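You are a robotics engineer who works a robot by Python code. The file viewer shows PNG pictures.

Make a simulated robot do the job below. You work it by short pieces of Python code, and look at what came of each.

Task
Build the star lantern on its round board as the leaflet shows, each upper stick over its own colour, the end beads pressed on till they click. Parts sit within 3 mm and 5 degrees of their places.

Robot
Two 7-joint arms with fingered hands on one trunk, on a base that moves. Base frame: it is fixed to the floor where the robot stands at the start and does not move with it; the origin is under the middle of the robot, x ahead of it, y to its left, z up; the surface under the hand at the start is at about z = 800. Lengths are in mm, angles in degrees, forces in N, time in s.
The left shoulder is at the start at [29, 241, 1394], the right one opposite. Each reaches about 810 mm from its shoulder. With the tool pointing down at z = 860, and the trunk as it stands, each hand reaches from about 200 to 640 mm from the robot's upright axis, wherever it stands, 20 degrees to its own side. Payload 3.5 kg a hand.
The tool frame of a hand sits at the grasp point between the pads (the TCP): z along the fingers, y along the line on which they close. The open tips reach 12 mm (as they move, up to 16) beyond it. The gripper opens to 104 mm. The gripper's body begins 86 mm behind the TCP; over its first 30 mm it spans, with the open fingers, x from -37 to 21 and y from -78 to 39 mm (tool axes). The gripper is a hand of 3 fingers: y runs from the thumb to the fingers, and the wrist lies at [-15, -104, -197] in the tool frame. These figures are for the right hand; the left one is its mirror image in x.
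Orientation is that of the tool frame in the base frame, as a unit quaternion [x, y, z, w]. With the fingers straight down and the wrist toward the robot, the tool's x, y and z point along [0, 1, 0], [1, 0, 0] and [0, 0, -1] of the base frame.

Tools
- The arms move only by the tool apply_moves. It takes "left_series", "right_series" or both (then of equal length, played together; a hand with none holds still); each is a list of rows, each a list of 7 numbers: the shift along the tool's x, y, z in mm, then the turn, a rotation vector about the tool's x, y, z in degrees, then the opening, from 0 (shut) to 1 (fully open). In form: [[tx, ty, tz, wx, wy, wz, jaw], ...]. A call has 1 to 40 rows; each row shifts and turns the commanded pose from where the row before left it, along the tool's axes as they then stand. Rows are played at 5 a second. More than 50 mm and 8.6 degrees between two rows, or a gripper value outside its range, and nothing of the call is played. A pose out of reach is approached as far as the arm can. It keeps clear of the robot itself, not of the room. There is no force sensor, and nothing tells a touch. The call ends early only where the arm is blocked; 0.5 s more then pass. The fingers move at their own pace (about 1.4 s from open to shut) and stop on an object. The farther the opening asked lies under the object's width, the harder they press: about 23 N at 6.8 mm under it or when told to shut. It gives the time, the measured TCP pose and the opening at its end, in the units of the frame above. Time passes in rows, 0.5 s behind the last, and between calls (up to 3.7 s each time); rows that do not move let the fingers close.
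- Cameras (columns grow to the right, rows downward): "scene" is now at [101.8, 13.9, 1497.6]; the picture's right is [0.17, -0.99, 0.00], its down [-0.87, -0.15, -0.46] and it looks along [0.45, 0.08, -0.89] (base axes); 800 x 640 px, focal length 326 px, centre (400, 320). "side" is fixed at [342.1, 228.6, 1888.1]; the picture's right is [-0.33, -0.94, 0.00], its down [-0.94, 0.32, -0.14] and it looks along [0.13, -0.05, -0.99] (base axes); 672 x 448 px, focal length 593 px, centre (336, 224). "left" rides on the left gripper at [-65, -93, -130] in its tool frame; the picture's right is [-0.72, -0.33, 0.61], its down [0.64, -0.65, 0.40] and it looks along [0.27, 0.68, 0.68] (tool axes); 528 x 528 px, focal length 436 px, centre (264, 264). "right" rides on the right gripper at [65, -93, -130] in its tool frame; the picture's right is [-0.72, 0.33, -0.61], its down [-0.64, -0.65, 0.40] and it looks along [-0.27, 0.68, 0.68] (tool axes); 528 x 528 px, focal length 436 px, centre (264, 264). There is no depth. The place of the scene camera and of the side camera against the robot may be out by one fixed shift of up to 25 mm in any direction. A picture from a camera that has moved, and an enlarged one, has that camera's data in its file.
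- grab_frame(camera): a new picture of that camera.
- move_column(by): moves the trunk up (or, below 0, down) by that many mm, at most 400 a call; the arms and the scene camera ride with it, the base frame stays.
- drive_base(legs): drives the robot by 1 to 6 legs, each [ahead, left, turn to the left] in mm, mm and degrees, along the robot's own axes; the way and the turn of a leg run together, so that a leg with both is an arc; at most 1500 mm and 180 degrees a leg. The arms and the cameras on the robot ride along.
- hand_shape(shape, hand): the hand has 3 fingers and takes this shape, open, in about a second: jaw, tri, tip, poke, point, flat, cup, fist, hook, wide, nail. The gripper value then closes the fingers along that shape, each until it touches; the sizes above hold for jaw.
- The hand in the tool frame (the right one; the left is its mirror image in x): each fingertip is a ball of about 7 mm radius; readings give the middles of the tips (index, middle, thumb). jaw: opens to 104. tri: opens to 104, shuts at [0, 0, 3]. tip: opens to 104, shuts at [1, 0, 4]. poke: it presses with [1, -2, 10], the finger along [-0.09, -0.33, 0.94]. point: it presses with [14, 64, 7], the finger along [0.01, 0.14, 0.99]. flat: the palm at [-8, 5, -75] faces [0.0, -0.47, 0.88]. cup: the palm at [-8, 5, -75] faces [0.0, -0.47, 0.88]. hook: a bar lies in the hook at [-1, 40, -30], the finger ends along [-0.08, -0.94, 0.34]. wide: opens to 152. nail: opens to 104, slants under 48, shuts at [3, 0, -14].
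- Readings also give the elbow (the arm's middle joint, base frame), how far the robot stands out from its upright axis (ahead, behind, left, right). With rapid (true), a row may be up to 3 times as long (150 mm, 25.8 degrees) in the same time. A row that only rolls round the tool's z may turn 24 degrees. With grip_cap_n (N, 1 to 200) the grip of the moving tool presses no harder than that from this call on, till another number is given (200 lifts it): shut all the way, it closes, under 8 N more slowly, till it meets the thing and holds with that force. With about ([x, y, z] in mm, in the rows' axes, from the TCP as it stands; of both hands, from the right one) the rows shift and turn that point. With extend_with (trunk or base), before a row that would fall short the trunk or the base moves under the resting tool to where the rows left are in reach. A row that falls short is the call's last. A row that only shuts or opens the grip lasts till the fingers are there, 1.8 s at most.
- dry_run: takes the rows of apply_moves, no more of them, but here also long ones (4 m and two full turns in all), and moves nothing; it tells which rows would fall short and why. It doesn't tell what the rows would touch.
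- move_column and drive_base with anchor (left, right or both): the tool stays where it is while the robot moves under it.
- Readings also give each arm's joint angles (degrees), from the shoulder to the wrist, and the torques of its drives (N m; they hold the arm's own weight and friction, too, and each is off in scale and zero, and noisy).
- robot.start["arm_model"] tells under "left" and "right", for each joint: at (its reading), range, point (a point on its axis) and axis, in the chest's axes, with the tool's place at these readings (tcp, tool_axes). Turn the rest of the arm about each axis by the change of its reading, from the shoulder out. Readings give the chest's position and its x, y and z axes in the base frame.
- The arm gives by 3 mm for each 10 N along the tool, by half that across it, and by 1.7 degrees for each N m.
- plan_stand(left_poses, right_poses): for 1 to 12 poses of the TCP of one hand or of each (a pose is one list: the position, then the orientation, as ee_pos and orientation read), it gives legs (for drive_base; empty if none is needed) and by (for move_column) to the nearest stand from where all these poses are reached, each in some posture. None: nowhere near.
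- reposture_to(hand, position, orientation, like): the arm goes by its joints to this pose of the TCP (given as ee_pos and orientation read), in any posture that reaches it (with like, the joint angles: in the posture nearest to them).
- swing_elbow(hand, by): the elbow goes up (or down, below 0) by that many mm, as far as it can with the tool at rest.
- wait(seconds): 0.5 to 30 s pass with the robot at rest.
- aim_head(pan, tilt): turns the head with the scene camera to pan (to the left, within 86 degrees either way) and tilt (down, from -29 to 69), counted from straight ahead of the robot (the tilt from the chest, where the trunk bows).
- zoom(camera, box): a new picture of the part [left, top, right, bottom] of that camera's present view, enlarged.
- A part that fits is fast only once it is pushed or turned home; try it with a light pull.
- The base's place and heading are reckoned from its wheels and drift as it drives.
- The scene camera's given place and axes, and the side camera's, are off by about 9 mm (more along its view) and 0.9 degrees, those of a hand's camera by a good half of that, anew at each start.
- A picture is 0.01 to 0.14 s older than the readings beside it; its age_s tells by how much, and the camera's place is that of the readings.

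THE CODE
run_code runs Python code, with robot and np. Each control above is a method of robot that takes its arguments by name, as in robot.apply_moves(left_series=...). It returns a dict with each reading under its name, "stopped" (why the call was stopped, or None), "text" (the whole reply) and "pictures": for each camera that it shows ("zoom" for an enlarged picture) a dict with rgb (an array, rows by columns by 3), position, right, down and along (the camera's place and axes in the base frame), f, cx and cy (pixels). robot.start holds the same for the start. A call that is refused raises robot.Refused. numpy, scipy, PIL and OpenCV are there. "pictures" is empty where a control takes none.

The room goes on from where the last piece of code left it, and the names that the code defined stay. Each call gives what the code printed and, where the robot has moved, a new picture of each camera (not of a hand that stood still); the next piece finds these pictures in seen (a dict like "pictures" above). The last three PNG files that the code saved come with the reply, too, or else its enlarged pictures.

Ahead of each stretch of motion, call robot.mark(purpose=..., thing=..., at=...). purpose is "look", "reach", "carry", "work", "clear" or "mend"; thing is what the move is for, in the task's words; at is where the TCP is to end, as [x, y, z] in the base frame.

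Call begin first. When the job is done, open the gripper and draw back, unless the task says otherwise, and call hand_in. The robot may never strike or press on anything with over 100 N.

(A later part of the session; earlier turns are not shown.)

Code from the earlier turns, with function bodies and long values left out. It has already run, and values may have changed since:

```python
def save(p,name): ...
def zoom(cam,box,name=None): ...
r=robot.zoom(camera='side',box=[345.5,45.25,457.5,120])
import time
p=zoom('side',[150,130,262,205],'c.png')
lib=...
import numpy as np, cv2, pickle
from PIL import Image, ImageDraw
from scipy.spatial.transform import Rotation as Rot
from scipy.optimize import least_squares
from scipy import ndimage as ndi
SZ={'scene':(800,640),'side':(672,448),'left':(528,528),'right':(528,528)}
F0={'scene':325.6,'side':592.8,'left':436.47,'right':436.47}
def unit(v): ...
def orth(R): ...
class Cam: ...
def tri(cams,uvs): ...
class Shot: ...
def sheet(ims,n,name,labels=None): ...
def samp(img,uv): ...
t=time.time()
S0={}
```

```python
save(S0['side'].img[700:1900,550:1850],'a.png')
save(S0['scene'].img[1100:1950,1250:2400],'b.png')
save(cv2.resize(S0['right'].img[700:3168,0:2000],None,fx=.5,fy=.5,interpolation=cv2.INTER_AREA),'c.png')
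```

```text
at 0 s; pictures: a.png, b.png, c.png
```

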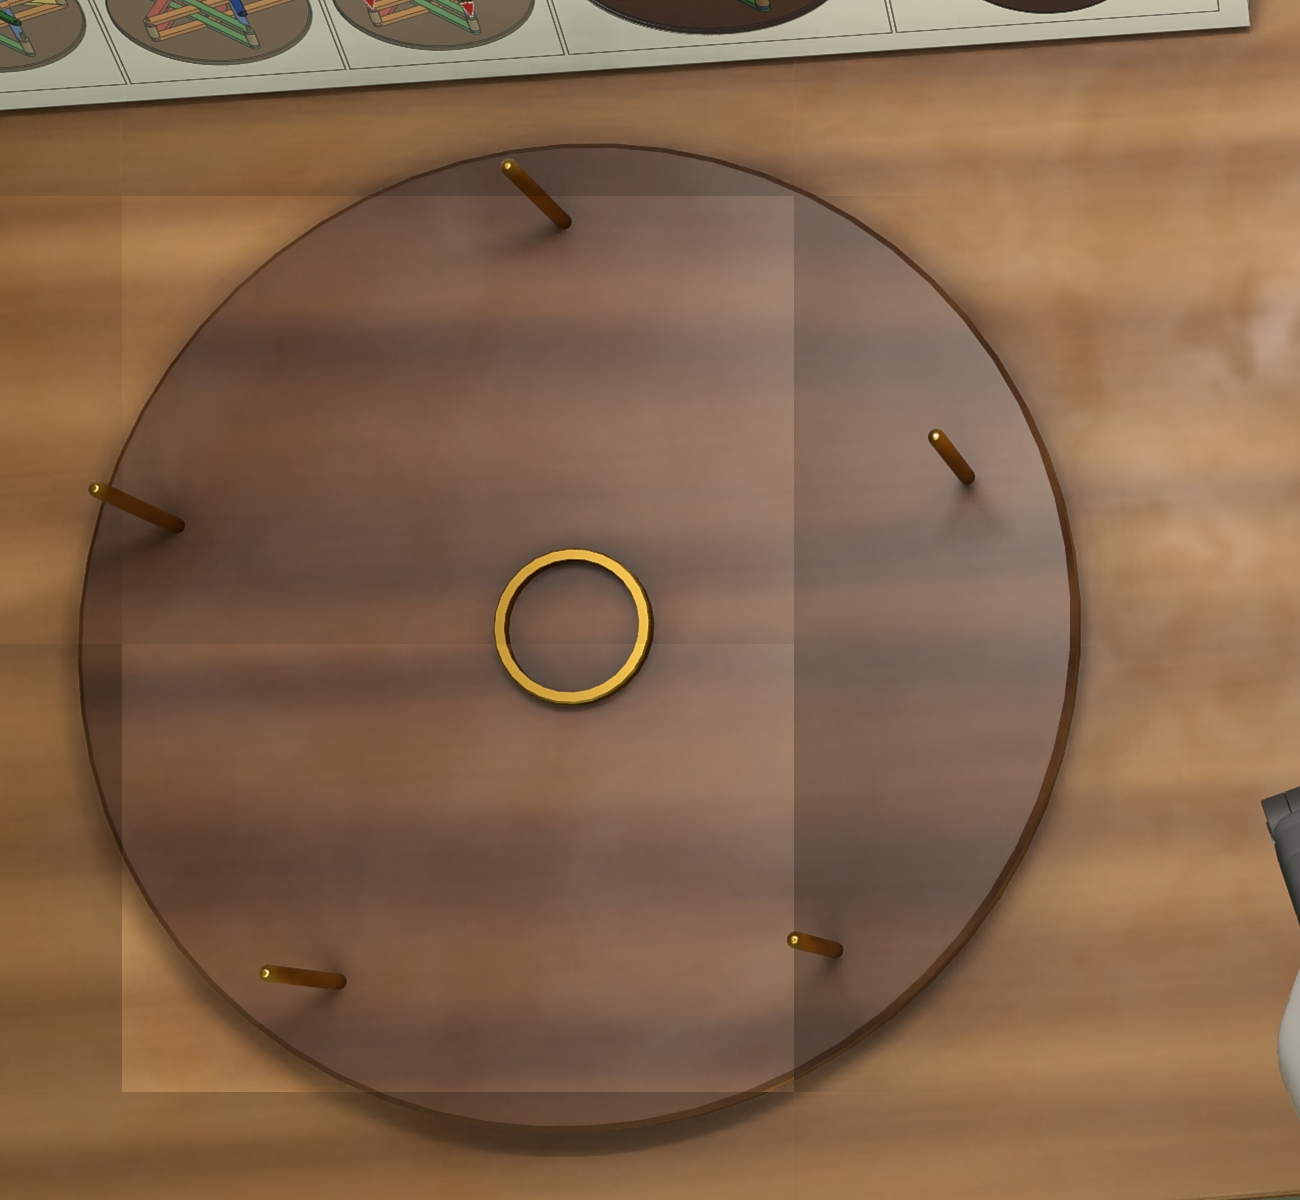

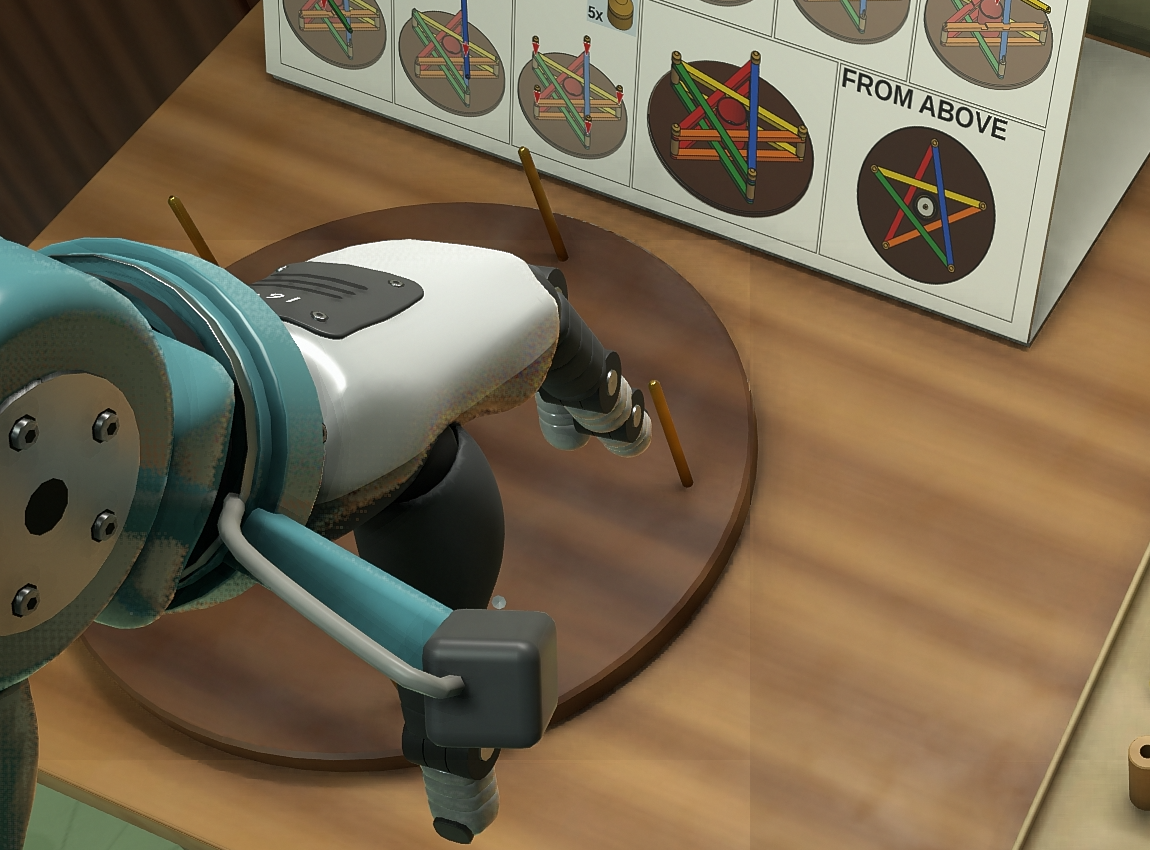

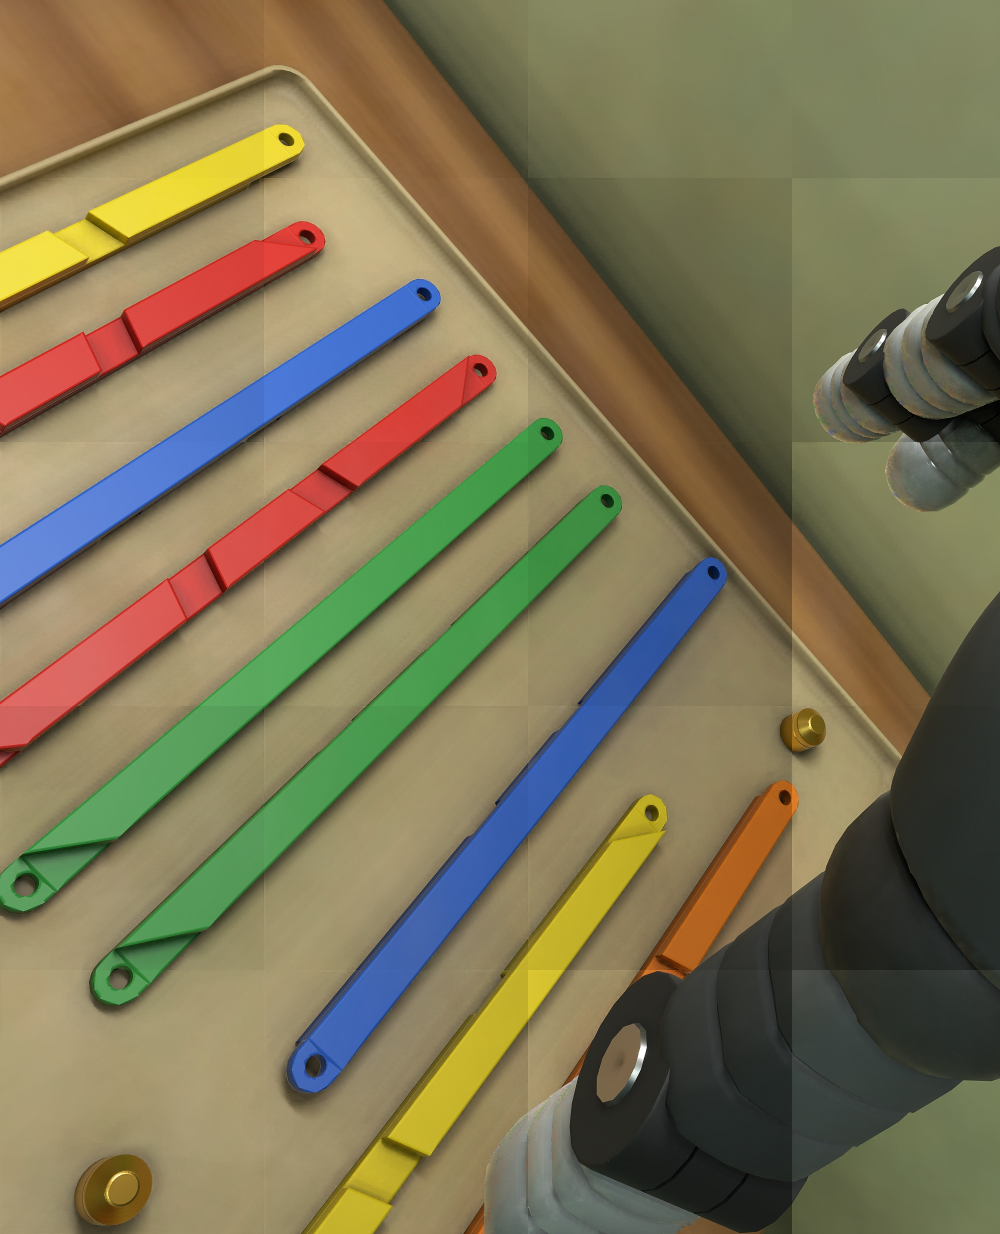

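```python
lib2=r'''
def fitcircle(shot,cam,uv,z,r,band=1.2,N=48,iters=3,Rn=None,P0=None,angs=None,fixr=False):
    # refine centre of a (near) horizontal circle of radius r, seen at uv, at height z
    P=cam.atz(np.array(uv,float),z) if P0 is None else np.array(P0,float)
    ex,ey=(np.array([1.,0,0]),np.array([0,1.,0])) if Rn is None else (Rn[:,0],Rn[:,1])
    a=np.linspace(0,2*np.pi,N,endpoint=False) if angs is None else angs
    d2=np.stack([np.cos(a),np.sin(a)],1); d=d2[:,:1]*ex+d2[:,1:]*ey
    rr=r
    for it in range(iters):
        rs=np.linspace(rr-band,rr+band,49)
        pts=P+d[:,None,:]*rs[None,:,None]
        c=samp(shot.img,cam.proj(pts))
        c=ndi.gaussian_filter1d(np.sqrt(c+4),1.5,axis=1,mode='nearest')
        g=np.linalg.norm(np.gradient(c,axis=1),axis=2)
        g=g*np.exp(-0.5*((rs-rr)/band)**2)
        i=g.argmax(1); re=np.zeros(len(a)); w=g.max(1)
        for k in range(len(a)):
            lo,hi=max(i[k]-6,0),min(i[k]+7,49); gg=np.maximum(g[k,lo:hi]-0.5*w[k],0)
            re[k]=(gg*rs[lo:hi]).sum()/max(gg.sum(),1e-9)
        w=np.minimum(w/np.median(w),1)
        s=least_squares(lambda x:np.r_[w*(np.linalg.norm(d2*re[:,None]-x[:2],axis=1)-x[2]),(x[2]-r)*(30 if fixr else 0.3)],[0,0,rr],loss='cauchy',f_scale=0.1)
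        P=P+s.x[0]*ex+s.x[1]*ey; rr=s.x[2]
    return cam.proj(P),rr,np.median(np.abs(s.fun)),cam.proj(P+d*rr)
'''
open('lib2.py','w').write(lib2); exec(lib2)
raw={'side':dict(Y1f=(147,291),Y1n=(266,1038),R1f=(268,343),R1n=(387,1086),B1f=(395,256),B1n=(520,997),R2f=(509,247),R2n=(636,985),G1f=(626,224),G1n=(754,967),G2f=(742,207),G2n=(872,950),B2f=(899,132),B2n=(1052,864),Y2n=(1232,1157),O1f=(1188,246),O1n=(1329,991),O2f=(297,1352),O2n=(1074,1240),S1=(332,1176),S2=(499,1152),S3=(667,1128),S4=(563,1426),S5=(402,1549),D1=(365,1434),D2=(1026,1041),D3=(1027,1159),D4=(1071,1407),D5=(1147,149)),
'scene':dict(Y1f=(443,80),Y1n=(267,502),R1f=(502,139),R1n=(330,568),B1f=(608,125),B1n=(450,552),R2f=(684,153),R2n=(536,586),G1f=(767,167),G1n=(625,613),G2f=(847,189),G2n=(715,643),B2n=(873,644),Y2f=(1030,397),Y2n=(918,896),O1f=(1146,331),O1n=(1048,825),O2f=(166,692),O2n=(770,898),S1=(247,571),S2=(371,610),S3=(498,651),S4=(312,803),S5=(148,826),D1=(178,760),D2=(796,737),D3=(759,816),D4=(707,1001),D5=(1139,263)),
'right':dict(Y1f=(286,138),R1f=(307,236),B1f=(424,293),R2f=(480,369),G1f=(547,432),G2f=(607,500),B2f=(713,572),Y2f=(651,812),O1f=(784,797),G1n=(26,884),G2n=(121,977),B2n=(315,1065),D5=(811,728),D2=(122,1187)),
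'left':dict(Y1f=(1196,225),Y1n=(1482,607),R1f=(1296,199),B1f=(1369,93),R2f=(1460,35))}
tf={'side':(1,(2000,100)),'scene':(1,(2150,1280)),'right':(2,(0,700)),'left':(2,(0,0))}
obs0={}
ims=[];labs=[]
for c in raw:
    obs0[c]={}
    for k,v in raw[c].items():
        uv=(np.array(v)+0.5)*tf[c][0]+tf[c][1]
        z={'S':835,'D':822}.get(k[0],810); r={'S':3,'D':3.6}.get(k[0],3.1)
        u,rr,e,pts=fitcircle(S0[c],S0[c].cam,uv,z,r)
        obs0[c][k]=u
        ims.append(S0[c].crop(u,32,2,pts[::4]));labs.append(f'{k} {rr:.2f} {e:.2f}')
sheet(ims,12,'a.png',labs)
for k in obs0['scene']:
    cs=[c for c in obs0 if k in obs0[c]]
    if len(cs)>1:
        P,e=tri([S0[c].cam for c in cs],[obs0[c][k] for c in cs]); print(k,P,np.array(e).ravel().round(0))
```

```text
Y1f [757.02  39.14 797.83] [  3.  28.  -8.  18.  83.  -5. -38.  10.]
Y1n [525.26  79.71 780.21] [  4.   1.   1.  19. -49. -26.]
R1f [729.42   7.2  793.29] [  4.  28.  -8.  19.  84. -10. -43.  11.]
R1n [497.27  51.02 796.47] [ 4. -4. -4.  2.]
B1f [742.5  -40.91 797.41] [  4.  27.  -6.  20.  77. -12. -47.  17.]
B1n [509.1    3.18 803.13] [ 4. -4. -4.  1.]
R2f [735.41 -78.27 792.23] [  5.  26.  -5.  21.  74. -16. -52.  20.]
R2n [502.06 -33.41 798.39] [ 5. -4. -4.  1.]
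G1f [ 735.77 -114.62  789.61] [ -9.  17. -10.  20.  65. -28.]
G1n [478.42 -62.31 823.27] [ 16.  38. -18.   6. 121. -78.]
G2f [ 729.63 -152.73  788.22] [ -9.  15.  -9.  22.  61. -32.]
G2n [471.48 -97.53 824.31] [ 14.  38. -18.   6. 117. -80.]
B2n [ 478.7  -157.75  825.75] [ 10.  38. -18.  10. 109. -81.]
Y2f [ 562.11 -195.6   882.04] [-26.  11.  62.   6.]
Y2n [ 389.56 -186.04  808.71] [ 7. -4. -7.  1.]
O1f [ 668.06 -285.84  790.24] [ -3.  16.  -7.  26.  54. -53.]
O1n [ 428.21 -235.51  804.83] [ 6. -3. -6.  1.]
O2f [428.13 105.99 800.25] [ 4. -5. -4.  2.]
O2n [ 381.97 -133.13  801.42] [ 6. -5. -6.  1.]
S1 [472.6   81.12 827.61] [ 4. -4. -4.  2.]
S2 [462.87  30.67 828.64] [ 4. -4. -5.  2.]
S3 [453.11 -19.63 829.94] [ 5. -4. -5.  2.]
S4 [379.12  41.01 827.68] [ 5. -6. -6.  2.]
S5 [360.61  99.05 826.07] [ 4. -6. -5.  2.]
D1 [397.56  95.31 805.19] [ 4. -5. -5.  2.]
D2 [ 428.17 -125.65  843.15] [ 17.  40. -20.   1. 123. -89.]
D3 [ 409.87 -125.18  812.09] [ 6. -4. -6.  1.]
D4 [ 334.46 -110.5   811.11] [ 7. -5. -7.  2.]
D5 [ 705.27 -285.81  791.1 ] [ -5.  15.  -5.  28.  53. -54.]
at 0 s; pictures: a.png
```

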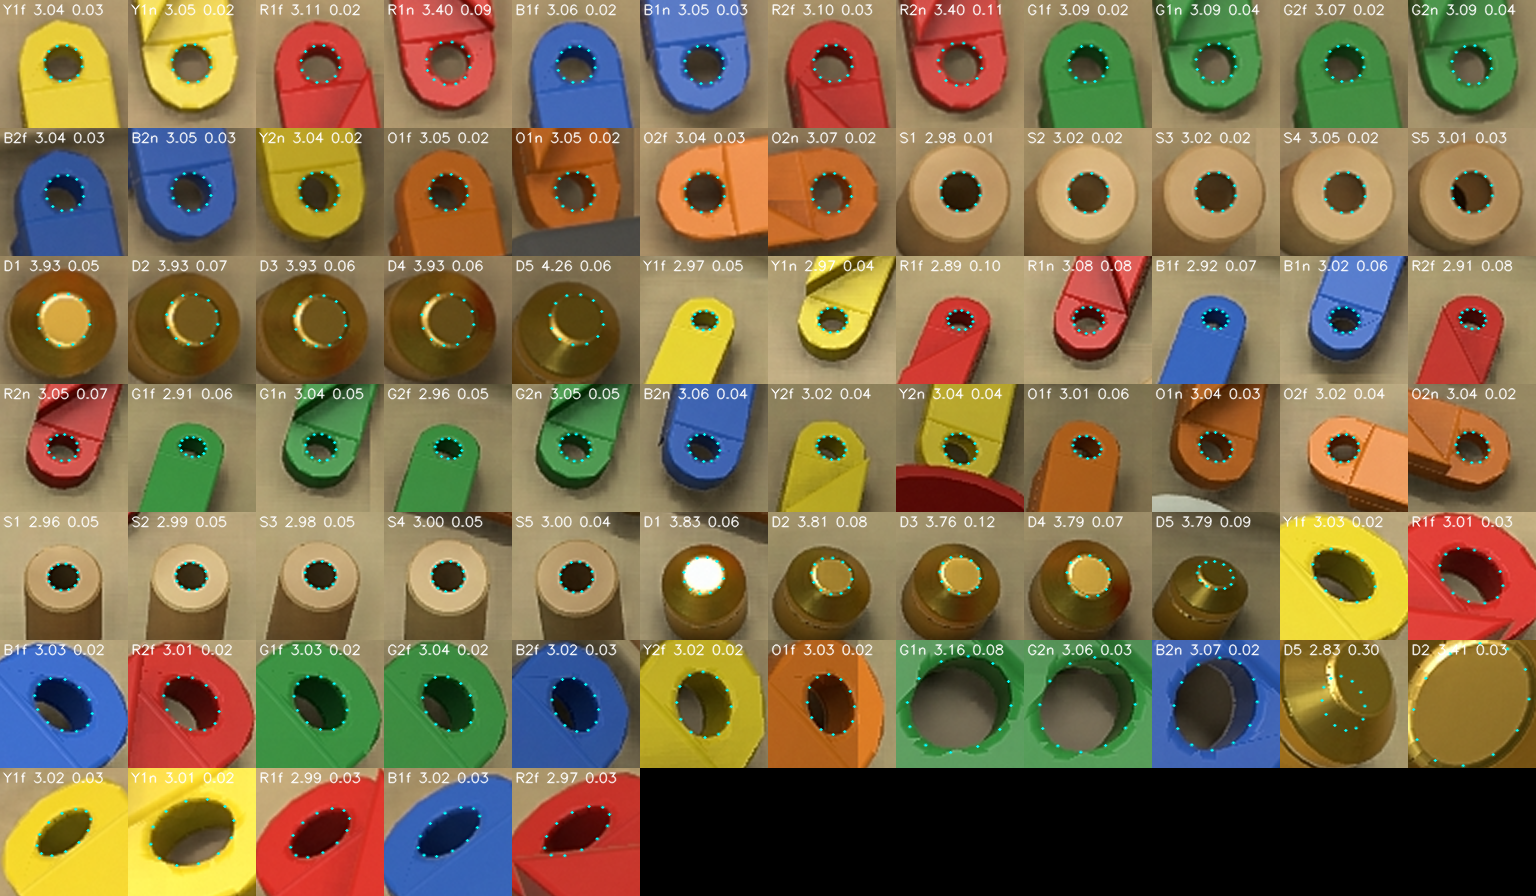

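```python
pinraw={'side':(1,(550,700),dict(T=((508,166),(565,222)),R=((936,436),(968,478)),L=((96,489),(178,525)),BL=((267,972),(339,982)),BR=((794,939),(836,950)))),
'scene':(1,(1250,1100),dict(T=((523,152),(563,256)),R=((654,384),(688,482)),L=((173,201),None))),
'left':(2,(0,0),dict(R=((789,827),(888,889)),T=((557,782),None),BL=((420,1369),(549,1386))))}
ims=[];labs=[]
for c,(k,o,d) in pinraw.items():
    for n,(a,b) in d.items():
        for nm,q in (('t',a),('b',b)):
            if q is None: continue
            uv=(np.array(q)+0.5)*k+o
            ims.append(S0[c].crop(uv,20,6,[uv]));labs.append(c+n+nm)
sheet(ims,6,'a.png',labs)
```

```text
at 0 s; pictures: a.png
```

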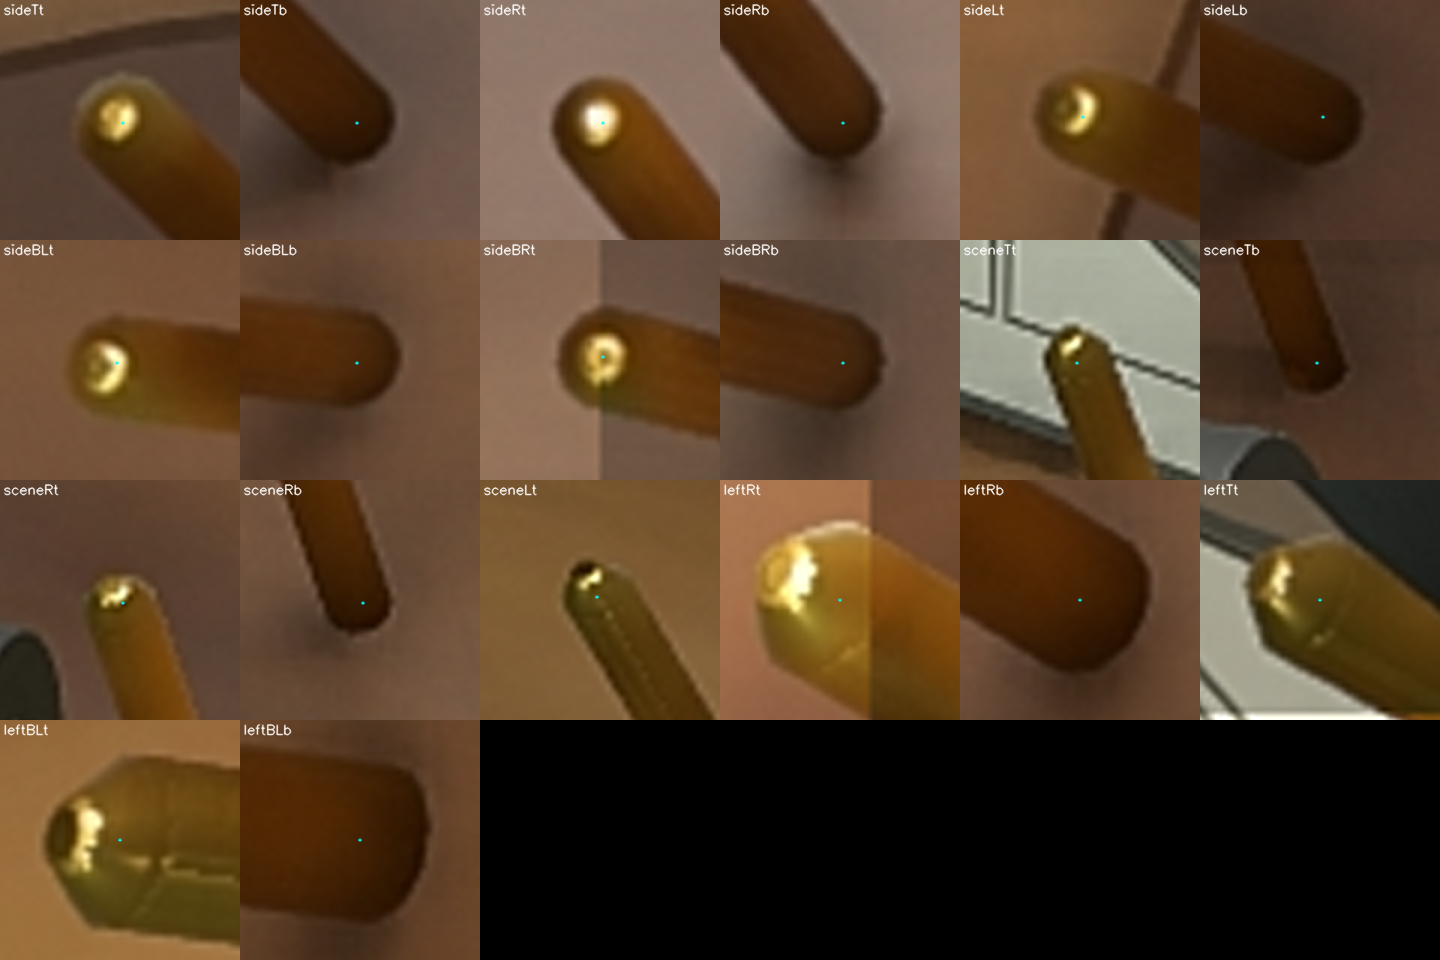

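```python
corr={'side':dict(Tt=(-1.2,-1),Tb=(-1.5,-.8),Rt=(-1.2,-.5),Rb=(-1.3,-1.8),Lt=(-2.5,-1.5),Lb=(-1.2,.2),BLt=(-2.8,.5),BLb=(-.5,-.5),BRt=(-.3,0),BRb=(-1,0)),
'scene':dict(Tt=(-1.2,-4.7),Tb=(-.3,.7),Rt=(-1.5,-2.8),Rb=(-1,0),Lt=(-2.3,-4.3)),
'left':dict(Rt=(-10.3,-4.7),Rb=(3,1),Tt=(-9.2,-4.2),BLt=(-9.5,-1.2),BLb=(5,.5))}
for c,(k,o,d) in pinraw.items():
    for n,(a,b) in d.items():
        for nm,q in (('t',a),('b',b)):
            if q is not None: obs0[c]['p'+n+nm]=(np.array(q)+0.5)*k+o+corr[c][n+nm]
obs0['right'].pop('D5',None)
STK=['Y1','R1','B1','R2','G1','G2','B2','Y2','O1','O2']
UP=dict(Y1=(1,0),R1=(0,0),B1=(1,1),R2=(0,0),G1=(1,0),G2=(1,0),B2=(1,1),Y2=(0,1),O1=(1,0),O2=(1,0))
PIN=['T','L','BL','BR','R']
SM=['S1','S2','S3','S4','S5','D1','D2','D3','D4','D5']
def world(x):
    zl,zu,zs,zd,Ls,bx,by,ba,bR,zb,zt=x[:11]; W={}; i=11
    for s in STK:
        cx,cy,a=x[i:i+3];i+=3; d=np.array([np.cos(np.radians(a)),np.sin(np.radians(a))])*Ls/2
        W[s+'f']=np.array([cx+d[0],cy+d[1],zu if UP[s][0] else zl]); W[s+'n']=np.array([cx-d[0],cy-d[1],zu if UP[s][1] else zl])
    for s in SM:
        W[s]=np.array([x[i],x[i+1],zs if s[0]=='S' else zd]);i+=2
    for j,n in enumerate(PIN):
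        a=np.radians(ba+72*j); W['p'+n+'b']=np.array([bx+bR*np.cos(a),by+bR*np.sin(a),zb]); W['p'+n+'t']=W['p'+n+'b']+[0,0,zt-zb]
    return W
x0=[805,810,835,822,236,580,436,-15,124,810,870]
def ap(k,z): 
    c='side' if k in obs0['side'] else 'scene'; return S0[c].cam.atz(obs0[c][k],z)
for s in STK:
    f,n=ap(s+'f',808),ap(s+'n',808); x0+=[*((f+n)/2)[:2],np.degrees(np.arctan2(*(f-n)[[1,0]]))]
for s in SM: x0+=list(ap(s,825)[:2])
NW=len(x0); CN=['side','scene','left','right']
pri={'side':[15,15,18,.6,.6,.6],'scene':[15,15,18,.6,.6,.6],'left':[3,3,4,.35,.35,.35],'right':[3,3,4,.35,.35,.35]}
def res(x,show=False):
    W=world(x); r=[]
    for j,c in enumerate(CN):
        e=x[NW+6*j:NW+6*j+6]; cam=S0[c].cam.moved(e); r+=list(e/pri[c])
        for k,uv in obs0[c].items():
            sg=(0.25 if c in('side','scene') else 0.4)*(2.5 if k[0] in 'pD' else 1)
            d=cam.proj(W[k])-uv; r+=list(d/sg)
            if show and np.abs(d).max()>2*sg: print(c,k,d)
    r.append((x[4]-2*x[8]*np.sin(np.radians(72)))/0.05)
    return np.array(r)
s=least_squares(res,np.r_[x0,np.zeros(24)],loss='soft_l1',x_scale='jac')
xb=s.x; r=res(xb,True); print(np.sqrt((r**2).mean()))
sd=np.sqrt(np.diag(np.linalg.inv(s.jac.T@s.jac)))
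print(xb[:11],sd[:11]); print(xb[NW:].reshape(4,6)); print(sd[NW:].reshape(4,6))
print(xb[11:41].reshape(-1,3)); print(xb[41:NW].reshape(-1,2))
W0=world(xb); print({k:v for k,v in W0.items() if k[0]=='p'})
```

```text
side R1n [ 0.21 -0.66]
0.4858406457493041
[812.58 817.56 842.6  822.76 236.84 554.11 431.08 -15.69 124.51 818.57 884.06] [7.77 7.68 7.27 7.61 4.23 5.6  6.63 0.23 2.23 7.67 6.58]
[[  2.22  12.44  15.34  -0.54   0.14   0.21]
 [-16.07  16.38  -0.48   0.18   0.12   0.62]
 [  0.99   0.91   0.61  -0.07  -0.68   0.02]
 [  2.24  -1.61  -0.14   0.11   0.07   0.  ]]
[[ 3.63  3.12 11.83  0.04  0.05  0.23]
 [ 2.71  2.75  6.63  0.03  0.11  0.21]
 [ 2.48  2.93  2.82  0.15  0.11  0.16]
 [ 3.4   2.53  3.1   0.15  0.11  0.16]]
[[ 612.95   67.32  -10.8 ]
 [ 586.88   37.35  -11.11]
 [ 598.42   -8.95  -10.96]
 [ 591.48  -44.51  -11.02]
 [ 584.55  -80.29  -10.97]
 [ 577.71 -116.    -10.97]
 [ 584.08 -173.51   -9.86]
 [ 482.13 -194.16  -11.29]
 [ 519.93 -242.43  -10.96]
 [ 381.08   -2.48   79.02]]
[[ 447.05   89.35]
 [ 437.56   40.47]
 [ 428.1    -8.42]
 [ 356.16   51.08]
 [ 338.33  107.42]
 [ 373.91  103.66]
 [ 419.55 -124.06]
 [ 385.85 -111.24]
 [ 312.32  -96.27]
 [ 669.88 -263.14]]
{'pTb': array([673.98, 397.41, 818.57]), 'pTt': array([673.98, 397.41, 884.06]), 'pLb': array([623.17, 534.68, 818.57]), 'pLt': array([623.17, 534.68, 884.06]), 'pBLb': array([476.92, 528.77, 818.57]), 'pBLt': array([476.92, 528.77, 884.06]), 'pBRb': array([437.34, 387.86, 818.57]), 'pBRt': array([437.34, 387.86, 884.06]), 'pRb': array([559.13, 306.67, 818.57]), 'pRt': array([559.13, 306.67, 884.06])}
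at 0 s; pictures: none, as the robot has not moved
```

```python
C0={c:S0[c].cam.moved(xb[NW+6*j:NW+6*j+6]) for j,c in enumerate(CN)}
zt=2*xb[0]-xb[1]; print('tray',zt)
def two(name,uv1,uv2,r,z,band=1.5,**kw):
    for it in range(2):
        a=fitcircle(S0['side'],C0['side'],uv1,z,r,band,**kw); b=fitcircle(S0['scene'],C0['scene'],uv2,z,r,band,**kw)
        P,e=tri([C0['side'],C0['scene']],[a[0],b[0]]); z=P[2]; uv1,uv2=a[0],b[0]
    print(name,P,np.ravel(e),a[1:3],b[1:3]); return P,a,b
P,a,b=two('shade',(3306,1422),(3063,2265),27,865)
Pshade=P
ims=[S0['side'].crop(a[0],190,1.5,a[3]),S0['scene'].crop(b[0],190,1.5,b[3])]
P,a,b=two('shade in',a[0],b[0],25,P[2],0.8)
for r0 in (20,23):
    a=fitcircle(S0['side'],C0['side'],(1123,1326),822,r0,1.2); print('ring',C0['side'].atz(a[0],822),a[1:3])
ims.append(S0['side'].crop(a[0],95,3,a[3]))
a=fitcircle(S0['side'],C0['side'],obs0['side']['S2'],xb[2],7.5,1.0);print('spacer',a[1:3])
a=fitcircle(S0['scene'],C0['scene'],(3183,2180),825,19,1.5);print('candle',C0['scene'].atz(a[0],825),a[1:3])
ims.append(S0['scene'].crop(a[0],95,3,a[3]))
def circ(P,r,n=24):
    a=np.linspace(0,2*np.pi,n,endpoint=False); return np.array(P)+r*np.stack([np.cos(a),np.sin(a),0*a],1)
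D=W0['D2']
ims.append(S0['right'].crop(C0['right'].proj(D),110,2.5,C0['right'].proj(np.r_[circ(D,3.6),circ(D-[0,0,4],8)])))
ims.append(S0['scene'].crop(C0['scene'].proj(D),47,6,C0['scene'].proj(np.r_[circ(D,3.6),circ(D-[0,0,4],8),circ([D[0],D[1],zt],8)])))
sheet(ims,3,'a.png')
D=W0['D5']
ims=[S0['right'].crop(C0['right'].proj(D-[0,0,7]),70,4),S0['scene'].crop(C0['scene'].proj(D-[0,0,7]),35,8),S0['scene'].crop(C0['scene'].proj(W0['D4']-[0,0,7]),35,8)]
sheet(ims,3,'b.png')
```

```text
tray 807.608457925701
shade [ 313.75 -153.61  868.9 ] [-0.01  0.    0.01 -0.  ] (np.float64(27.2212724620529), np.float64(0.029723159784868614)) (np.float64(27.217786310949734), np.float64(0.07243903127470061))
shade in [ 313.74 -153.63  869.65] [ 0.05 -0.03 -0.05  0.01] (np.float64(24.938173881534933), np.float64(0.04681699398932781)) (np.float64(24.921220274183714), np.float64(0.04162235930552782))
ring [554.63 431.6  822.  ] (np.float64(19.964592999812908), np.float64(0.026131019340343897))
ring [554.66 431.59 822.  ] (np.float64(22.8438347699823), np.float64(0.03552187957759401))
spacer (np.float64(7.2177634812207385), np.float64(0.0603700091524388))
candle [ 368.66 -209.67  825.  ] (np.float64(18.65739879466302), np.float64(0.05176397006606592))
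at 0 s; pictures: a.png, b.png
```

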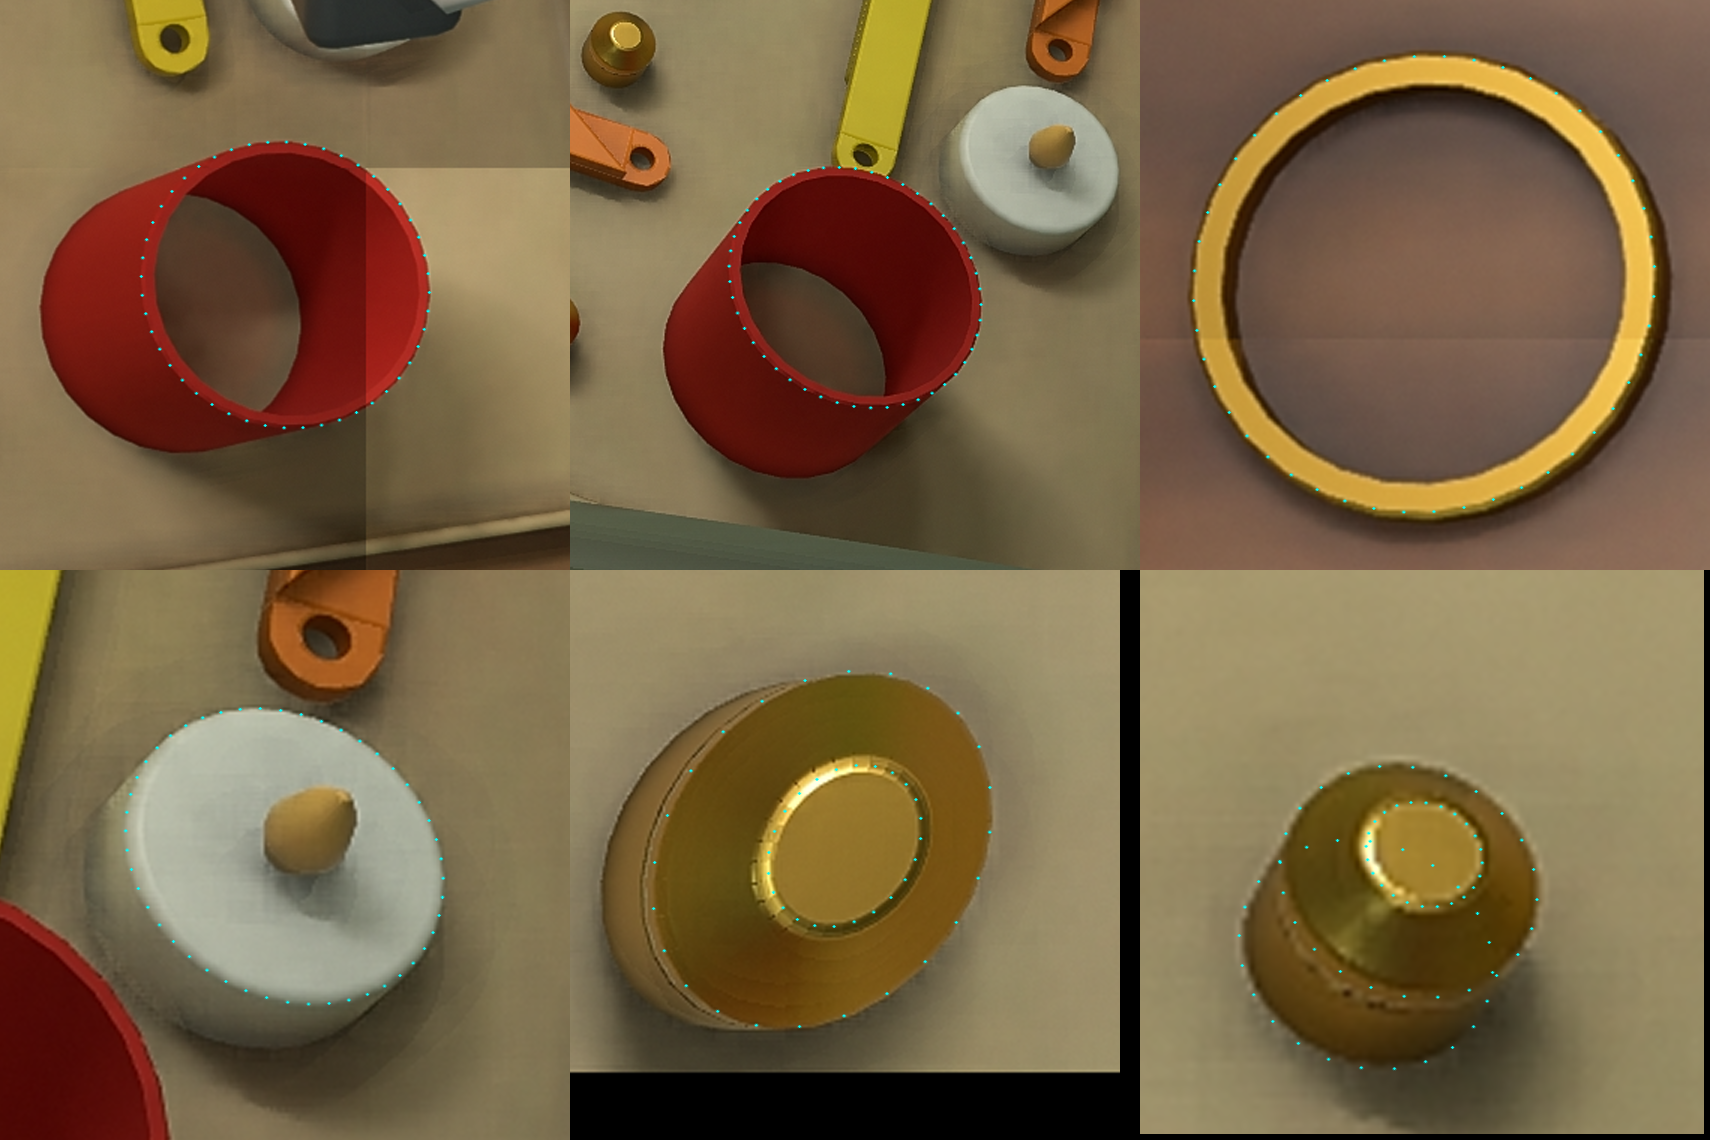

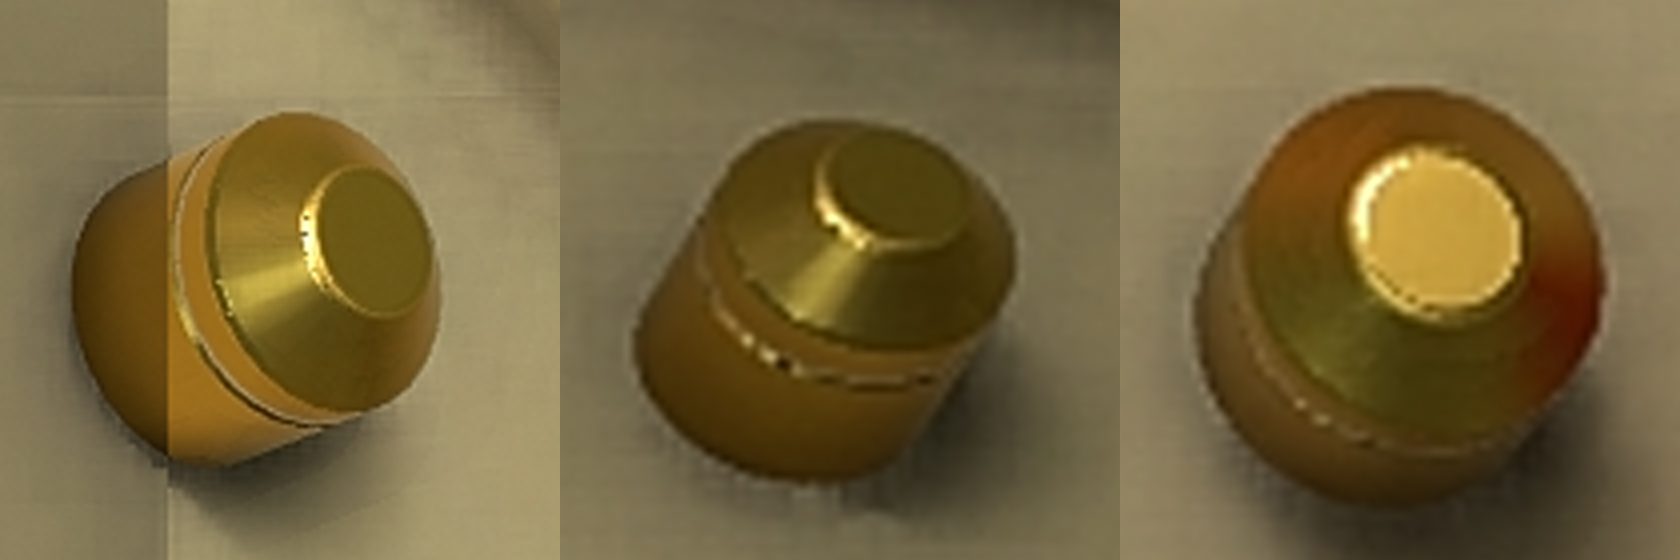

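```python
save(cv2.resize(S0['side'].img,None,fx=1/3,fy=1/3,interpolation=cv2.INTER_AREA),'a.png')
save(cv2.resize(S0['scene'].img[300:2500,1200:3600],None,fx=1/2,fy=1/2,interpolation=cv2.INTER_AREA),'b.png')
zoom('side',[340,260,620,448],'c.png')
lib3=r'''
AM=robot.start['arm_model']
def rodr(a,t):
    K=np.array([[0,-a[2],a[1]],[a[2],0,-a[0]],[-a[1],a[0],0]]); return np.eye(3)+np.sin(t)*K+(1-np.cos(t))*K@K
class Arm:
    def __init__(s,h):
        m=AM[h]; s.h=h; s.at=np.array(m['at']); s.rng=np.array(m['range']); s.pt=np.array(m['point']); s.ax=unit(m['axis']); s.tcp=np.array(m['tcp']); s.R=orth(np.array(m['tool_axes']).T)
    def fk(s,q):
        R=np.eye(3);p=np.zeros(3);pts=np.zeros((7,3));axs=np.zeros((7,3)); d=np.radians(np.asarray(q)-s.at)
        for i in range(7):
            pts[i]=R@s.pt[i]+p; axs[i]=R@s.ax[i]
            Ri=rodr(s.ax[i],d[i]); p=p+R@(s.pt[i]-Ri@s.pt[i]); R=R@Ri
        return R@s.tcp+p,R@s.R,pts,axs
ARM={h:Arm(h) for h in ('left','right')}
def Rtool(yaw):
    c,s=np.cos(np.radians(yaw)),np.sin(np.radians(yaw))
    return np.array([[-s,c,0],[c,s,0],[0,0,-1.]]).T
'''
open('lib3.py','w').write(lib3); exec(lib3)
for h in ARM:
    p,R,pts,axs=ARM[h].fk(np.zeros(7)); print(h,p,'\n',R,'\n',pts,'\n',axs)
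def pose(p,yaw): return [*map(float,p),*map(float,Rot.from_matrix(Rtool(yaw)).as_quat())]
r=robot.plan_stand(left_poses=[pose([584,-173,815],-101),pose([590,420,825],164.3-180),pose([670,-263,815],-40),pose([623,535,880],30)])
print(r['text'])
r=robot.plan_stand(left_poses=[pose([584,-173,815],-101),pose([590,420,825],164.3-180)])
print(r['text'])
r=robot.plan_stand(left_poses=[pose([591,-44,815],-101),pose([590,420,825],164.3-180)])
print(r['text'])
```

```text
left [ -15.27  225.45 -800.44] 
 [[ 0.   0.8 -0.6]
 [ 1.  -0.   0. ]
 [ 0.  -0.6 -0.8]] 
 [[  20.    173.5     0.  ]
 [  20.    240.5     0.  ]
 [  19.99  240.47  -90.47]
 [  48.71  240.51 -301.63]
 [  20.05  240.47 -390.73]
 [  20.06  240.46 -580.05]
 [  20.07  240.56 -635.13]] 
 [[ 0. -1.  0.]
 [ 1.  0. -0.]
 [ 0. -0.  1.]
 [-0. -1.  0.]
 [ 0.  0.  1.]
 [-0. -1.  0.]
 [ 0. -0.  1.]]
right [ -15.23 -225.36 -800.35] 
 [[-0.   0.8 -0.6]
 [ 1.   0.  -0. ]
 [ 0.  -0.6 -0.8]] 
 [[  20.   -173.5     0.  ]
 [  20.   -240.5     0.  ]
 [  19.98 -240.48  -90.51]
 [  48.71 -240.47 -301.55]
 [  19.91 -240.49 -390.66]
 [  19.96 -240.48 -579.93]
 [  19.95 -240.47 -634.95]] 
 [[ 0. -1.  0.]
 [-1.  0. -0.]
 [ 0.  0. -1.]
 [-0. -1. -0.]
 [-0.  0. -1.]
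 [ 0. -1.  0.]
 [ 0. -0. -1.]]
legs: [[75.0, 0.0, 0.0], [0.0, 0.0, -30.0]]
by: -300.0
legs: [[75.0, 0.0, 0.0], [0.0, 0.0, -15.0]]
by: -300.0
legs: [[75.0, 0.0, 0.0], [0.0, 0.0, -15.0]]
by: -300.0
at 0 s; pictures: scene, side, a.png, b.png, c.png
```

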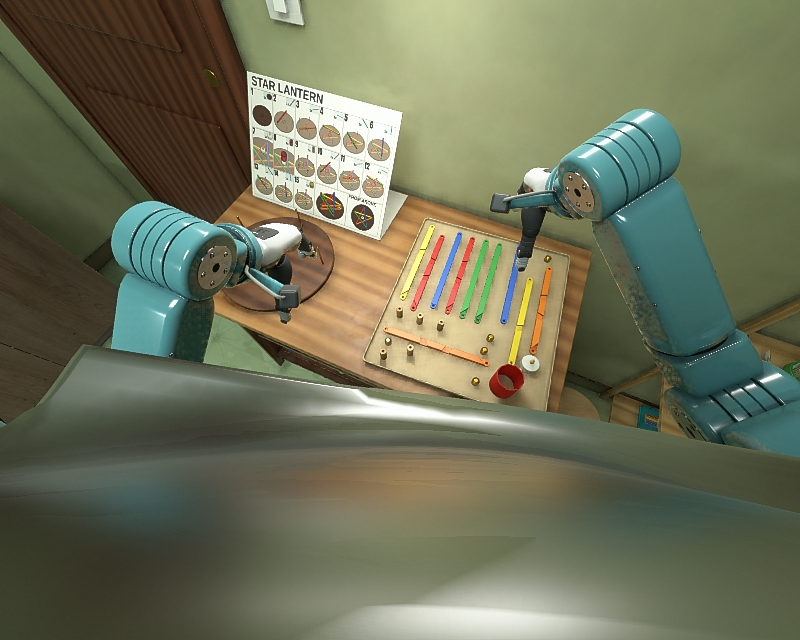

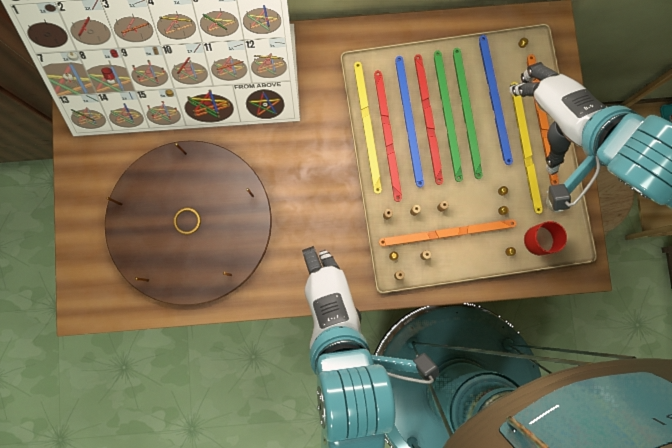

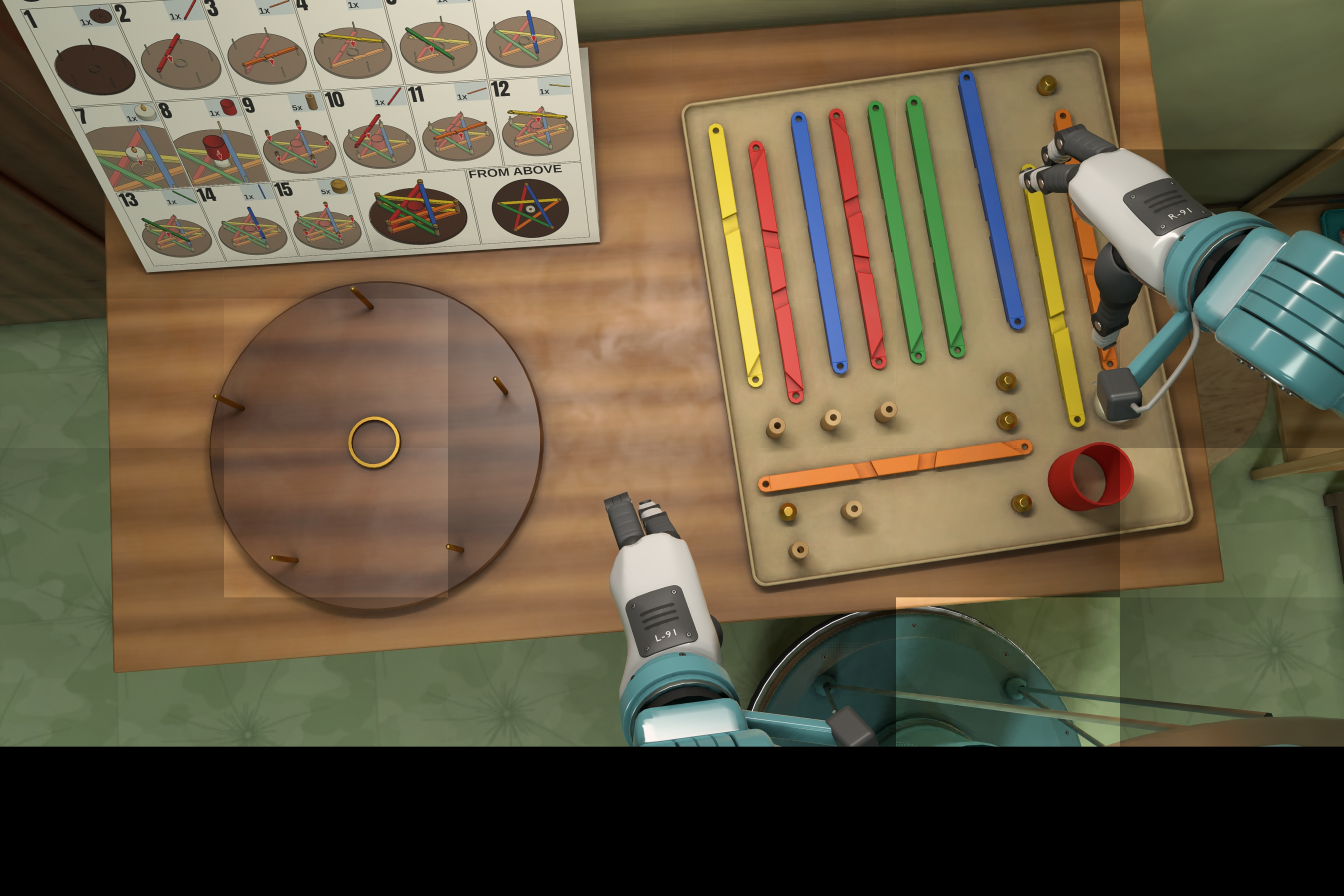

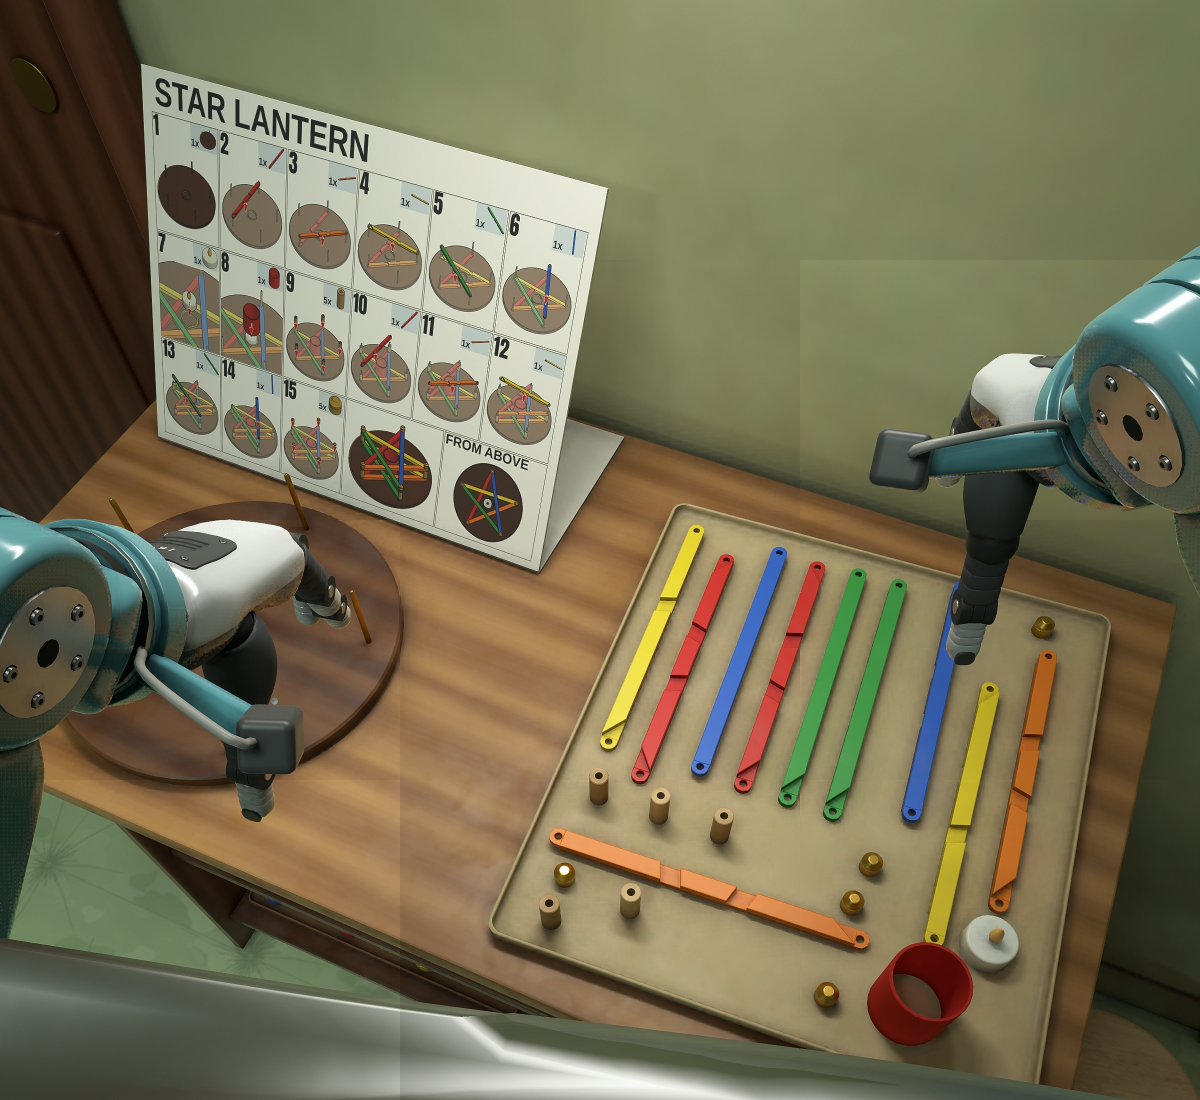

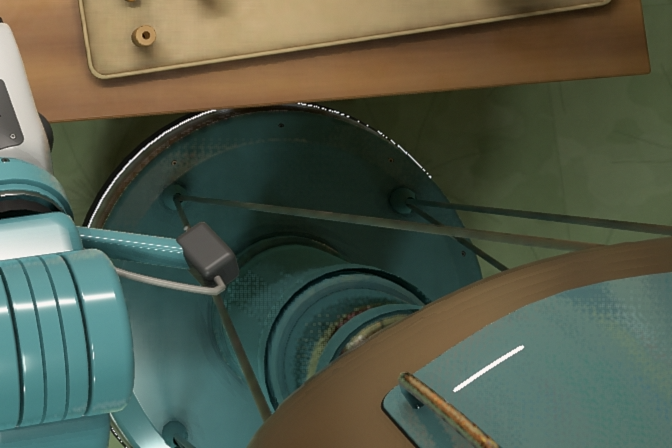

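```python
cs=C0['side'];cc=C0['scene']
e=[cs.atz(np.array(u)*3.,805) for u in [(114,672),(1224,581),(1141,0),(590,47)]]
print(np.array(e)); d=e[0]-e[1]; TH=np.degrees(np.arctan2(d[1],d[0]))-90; print(TH)
def nt(P):
    P=np.asarray(P,float);c,s=np.cos(np.radians(TH)),np.sin(np.radians(TH)); o=P.copy(); o[...,0]=P[...,0]*c+P[...,1]*s; o[...,1]=-P[...,0]*s+P[...,1]*c; return o
print(nt(e))
sc=lambda u:np.array(u)*2.+[1200,300]
print('cab floor corner',nt(cc.atz(sc((243,947)),0)))
for z in (780,770,700,600,500): print(z,nt(cc.atz(sc((117,822)),z)),nt(cc.atz(sc((245,895)),z)),nt(cc.atz(sc((420,968)),z)))
print('leaflet',nt(cs.atz(np.array((600,242))*3.,806)),nt(cs.atz(np.array((146,272))*3.,806)))
for u in [(607,187),(141,64)]:
    for z in (1050,1100,1150): print(nt(cc.atz(sc(u),z)))
print('base rim',[nt(cs.atz(np.array(u)*3.,z)) for u in [(915,605),(752,705),(1080,740)] for z in (250,)])
zoom('scene',[205,310,375,400],'a.png')
zoom('left',[0,380,200,528],'b.png')
zoom('scene',[520,290,800,470],'c.png')
```

```text
[[ 438.12  713.24  805.  ]
 [ 187.06 -244.89  805.  ]
 [ 722.82 -384.15  805.  ]
 [ 851.57  127.95  805.  ]]
-14.6831126882023
[[ 243.03  801.    805.  ]
 [ 243.03 -189.47  805.  ]
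 [ 796.58 -188.39  805.  ]
 [ 791.33  339.62  805.  ]]
cab floor corner [325.55 791.67   0.  ]
780 [243.33 556.77 780.  ] [231.3  425.01 780.  ] [234.56 270.3  780.  ]
770 [245.7  563.93 770.  ] [233.5  430.32 770.  ] [236.81 273.43 770.  ]
700 [262.3  614.08 700.  ] [248.91 467.49 700.  ] [252.55 295.36 700.  ]
600 [286.02 685.73 600.  ] [270.93 520.59 600.  ] [275.03 326.68 600.  ]
500 [309.73 757.38 500.  ] [292.95 573.69 500.  ] [297.51 358.01 500.  ]
leaflet [599.7  344.05 806.  ] [604.8  763.98 806.  ]
[ 776.64  355.23 1050.  ]
[ 696.98  320.32 1100.  ]
[ 617.32  285.42 1150.  ]
[ 779.67  788.69 1050.  ]
[ 699.67  704.59 1100.  ]
[ 619.66  620.48 1150.  ]
base rim [array([234.58, -25.01, 250.  ]), array([120.03, 207.25, 250.  ]), array([  38.84, -225.71,  250.  ])]
at 0 s; pictures: a.png, b.png, c.png
```

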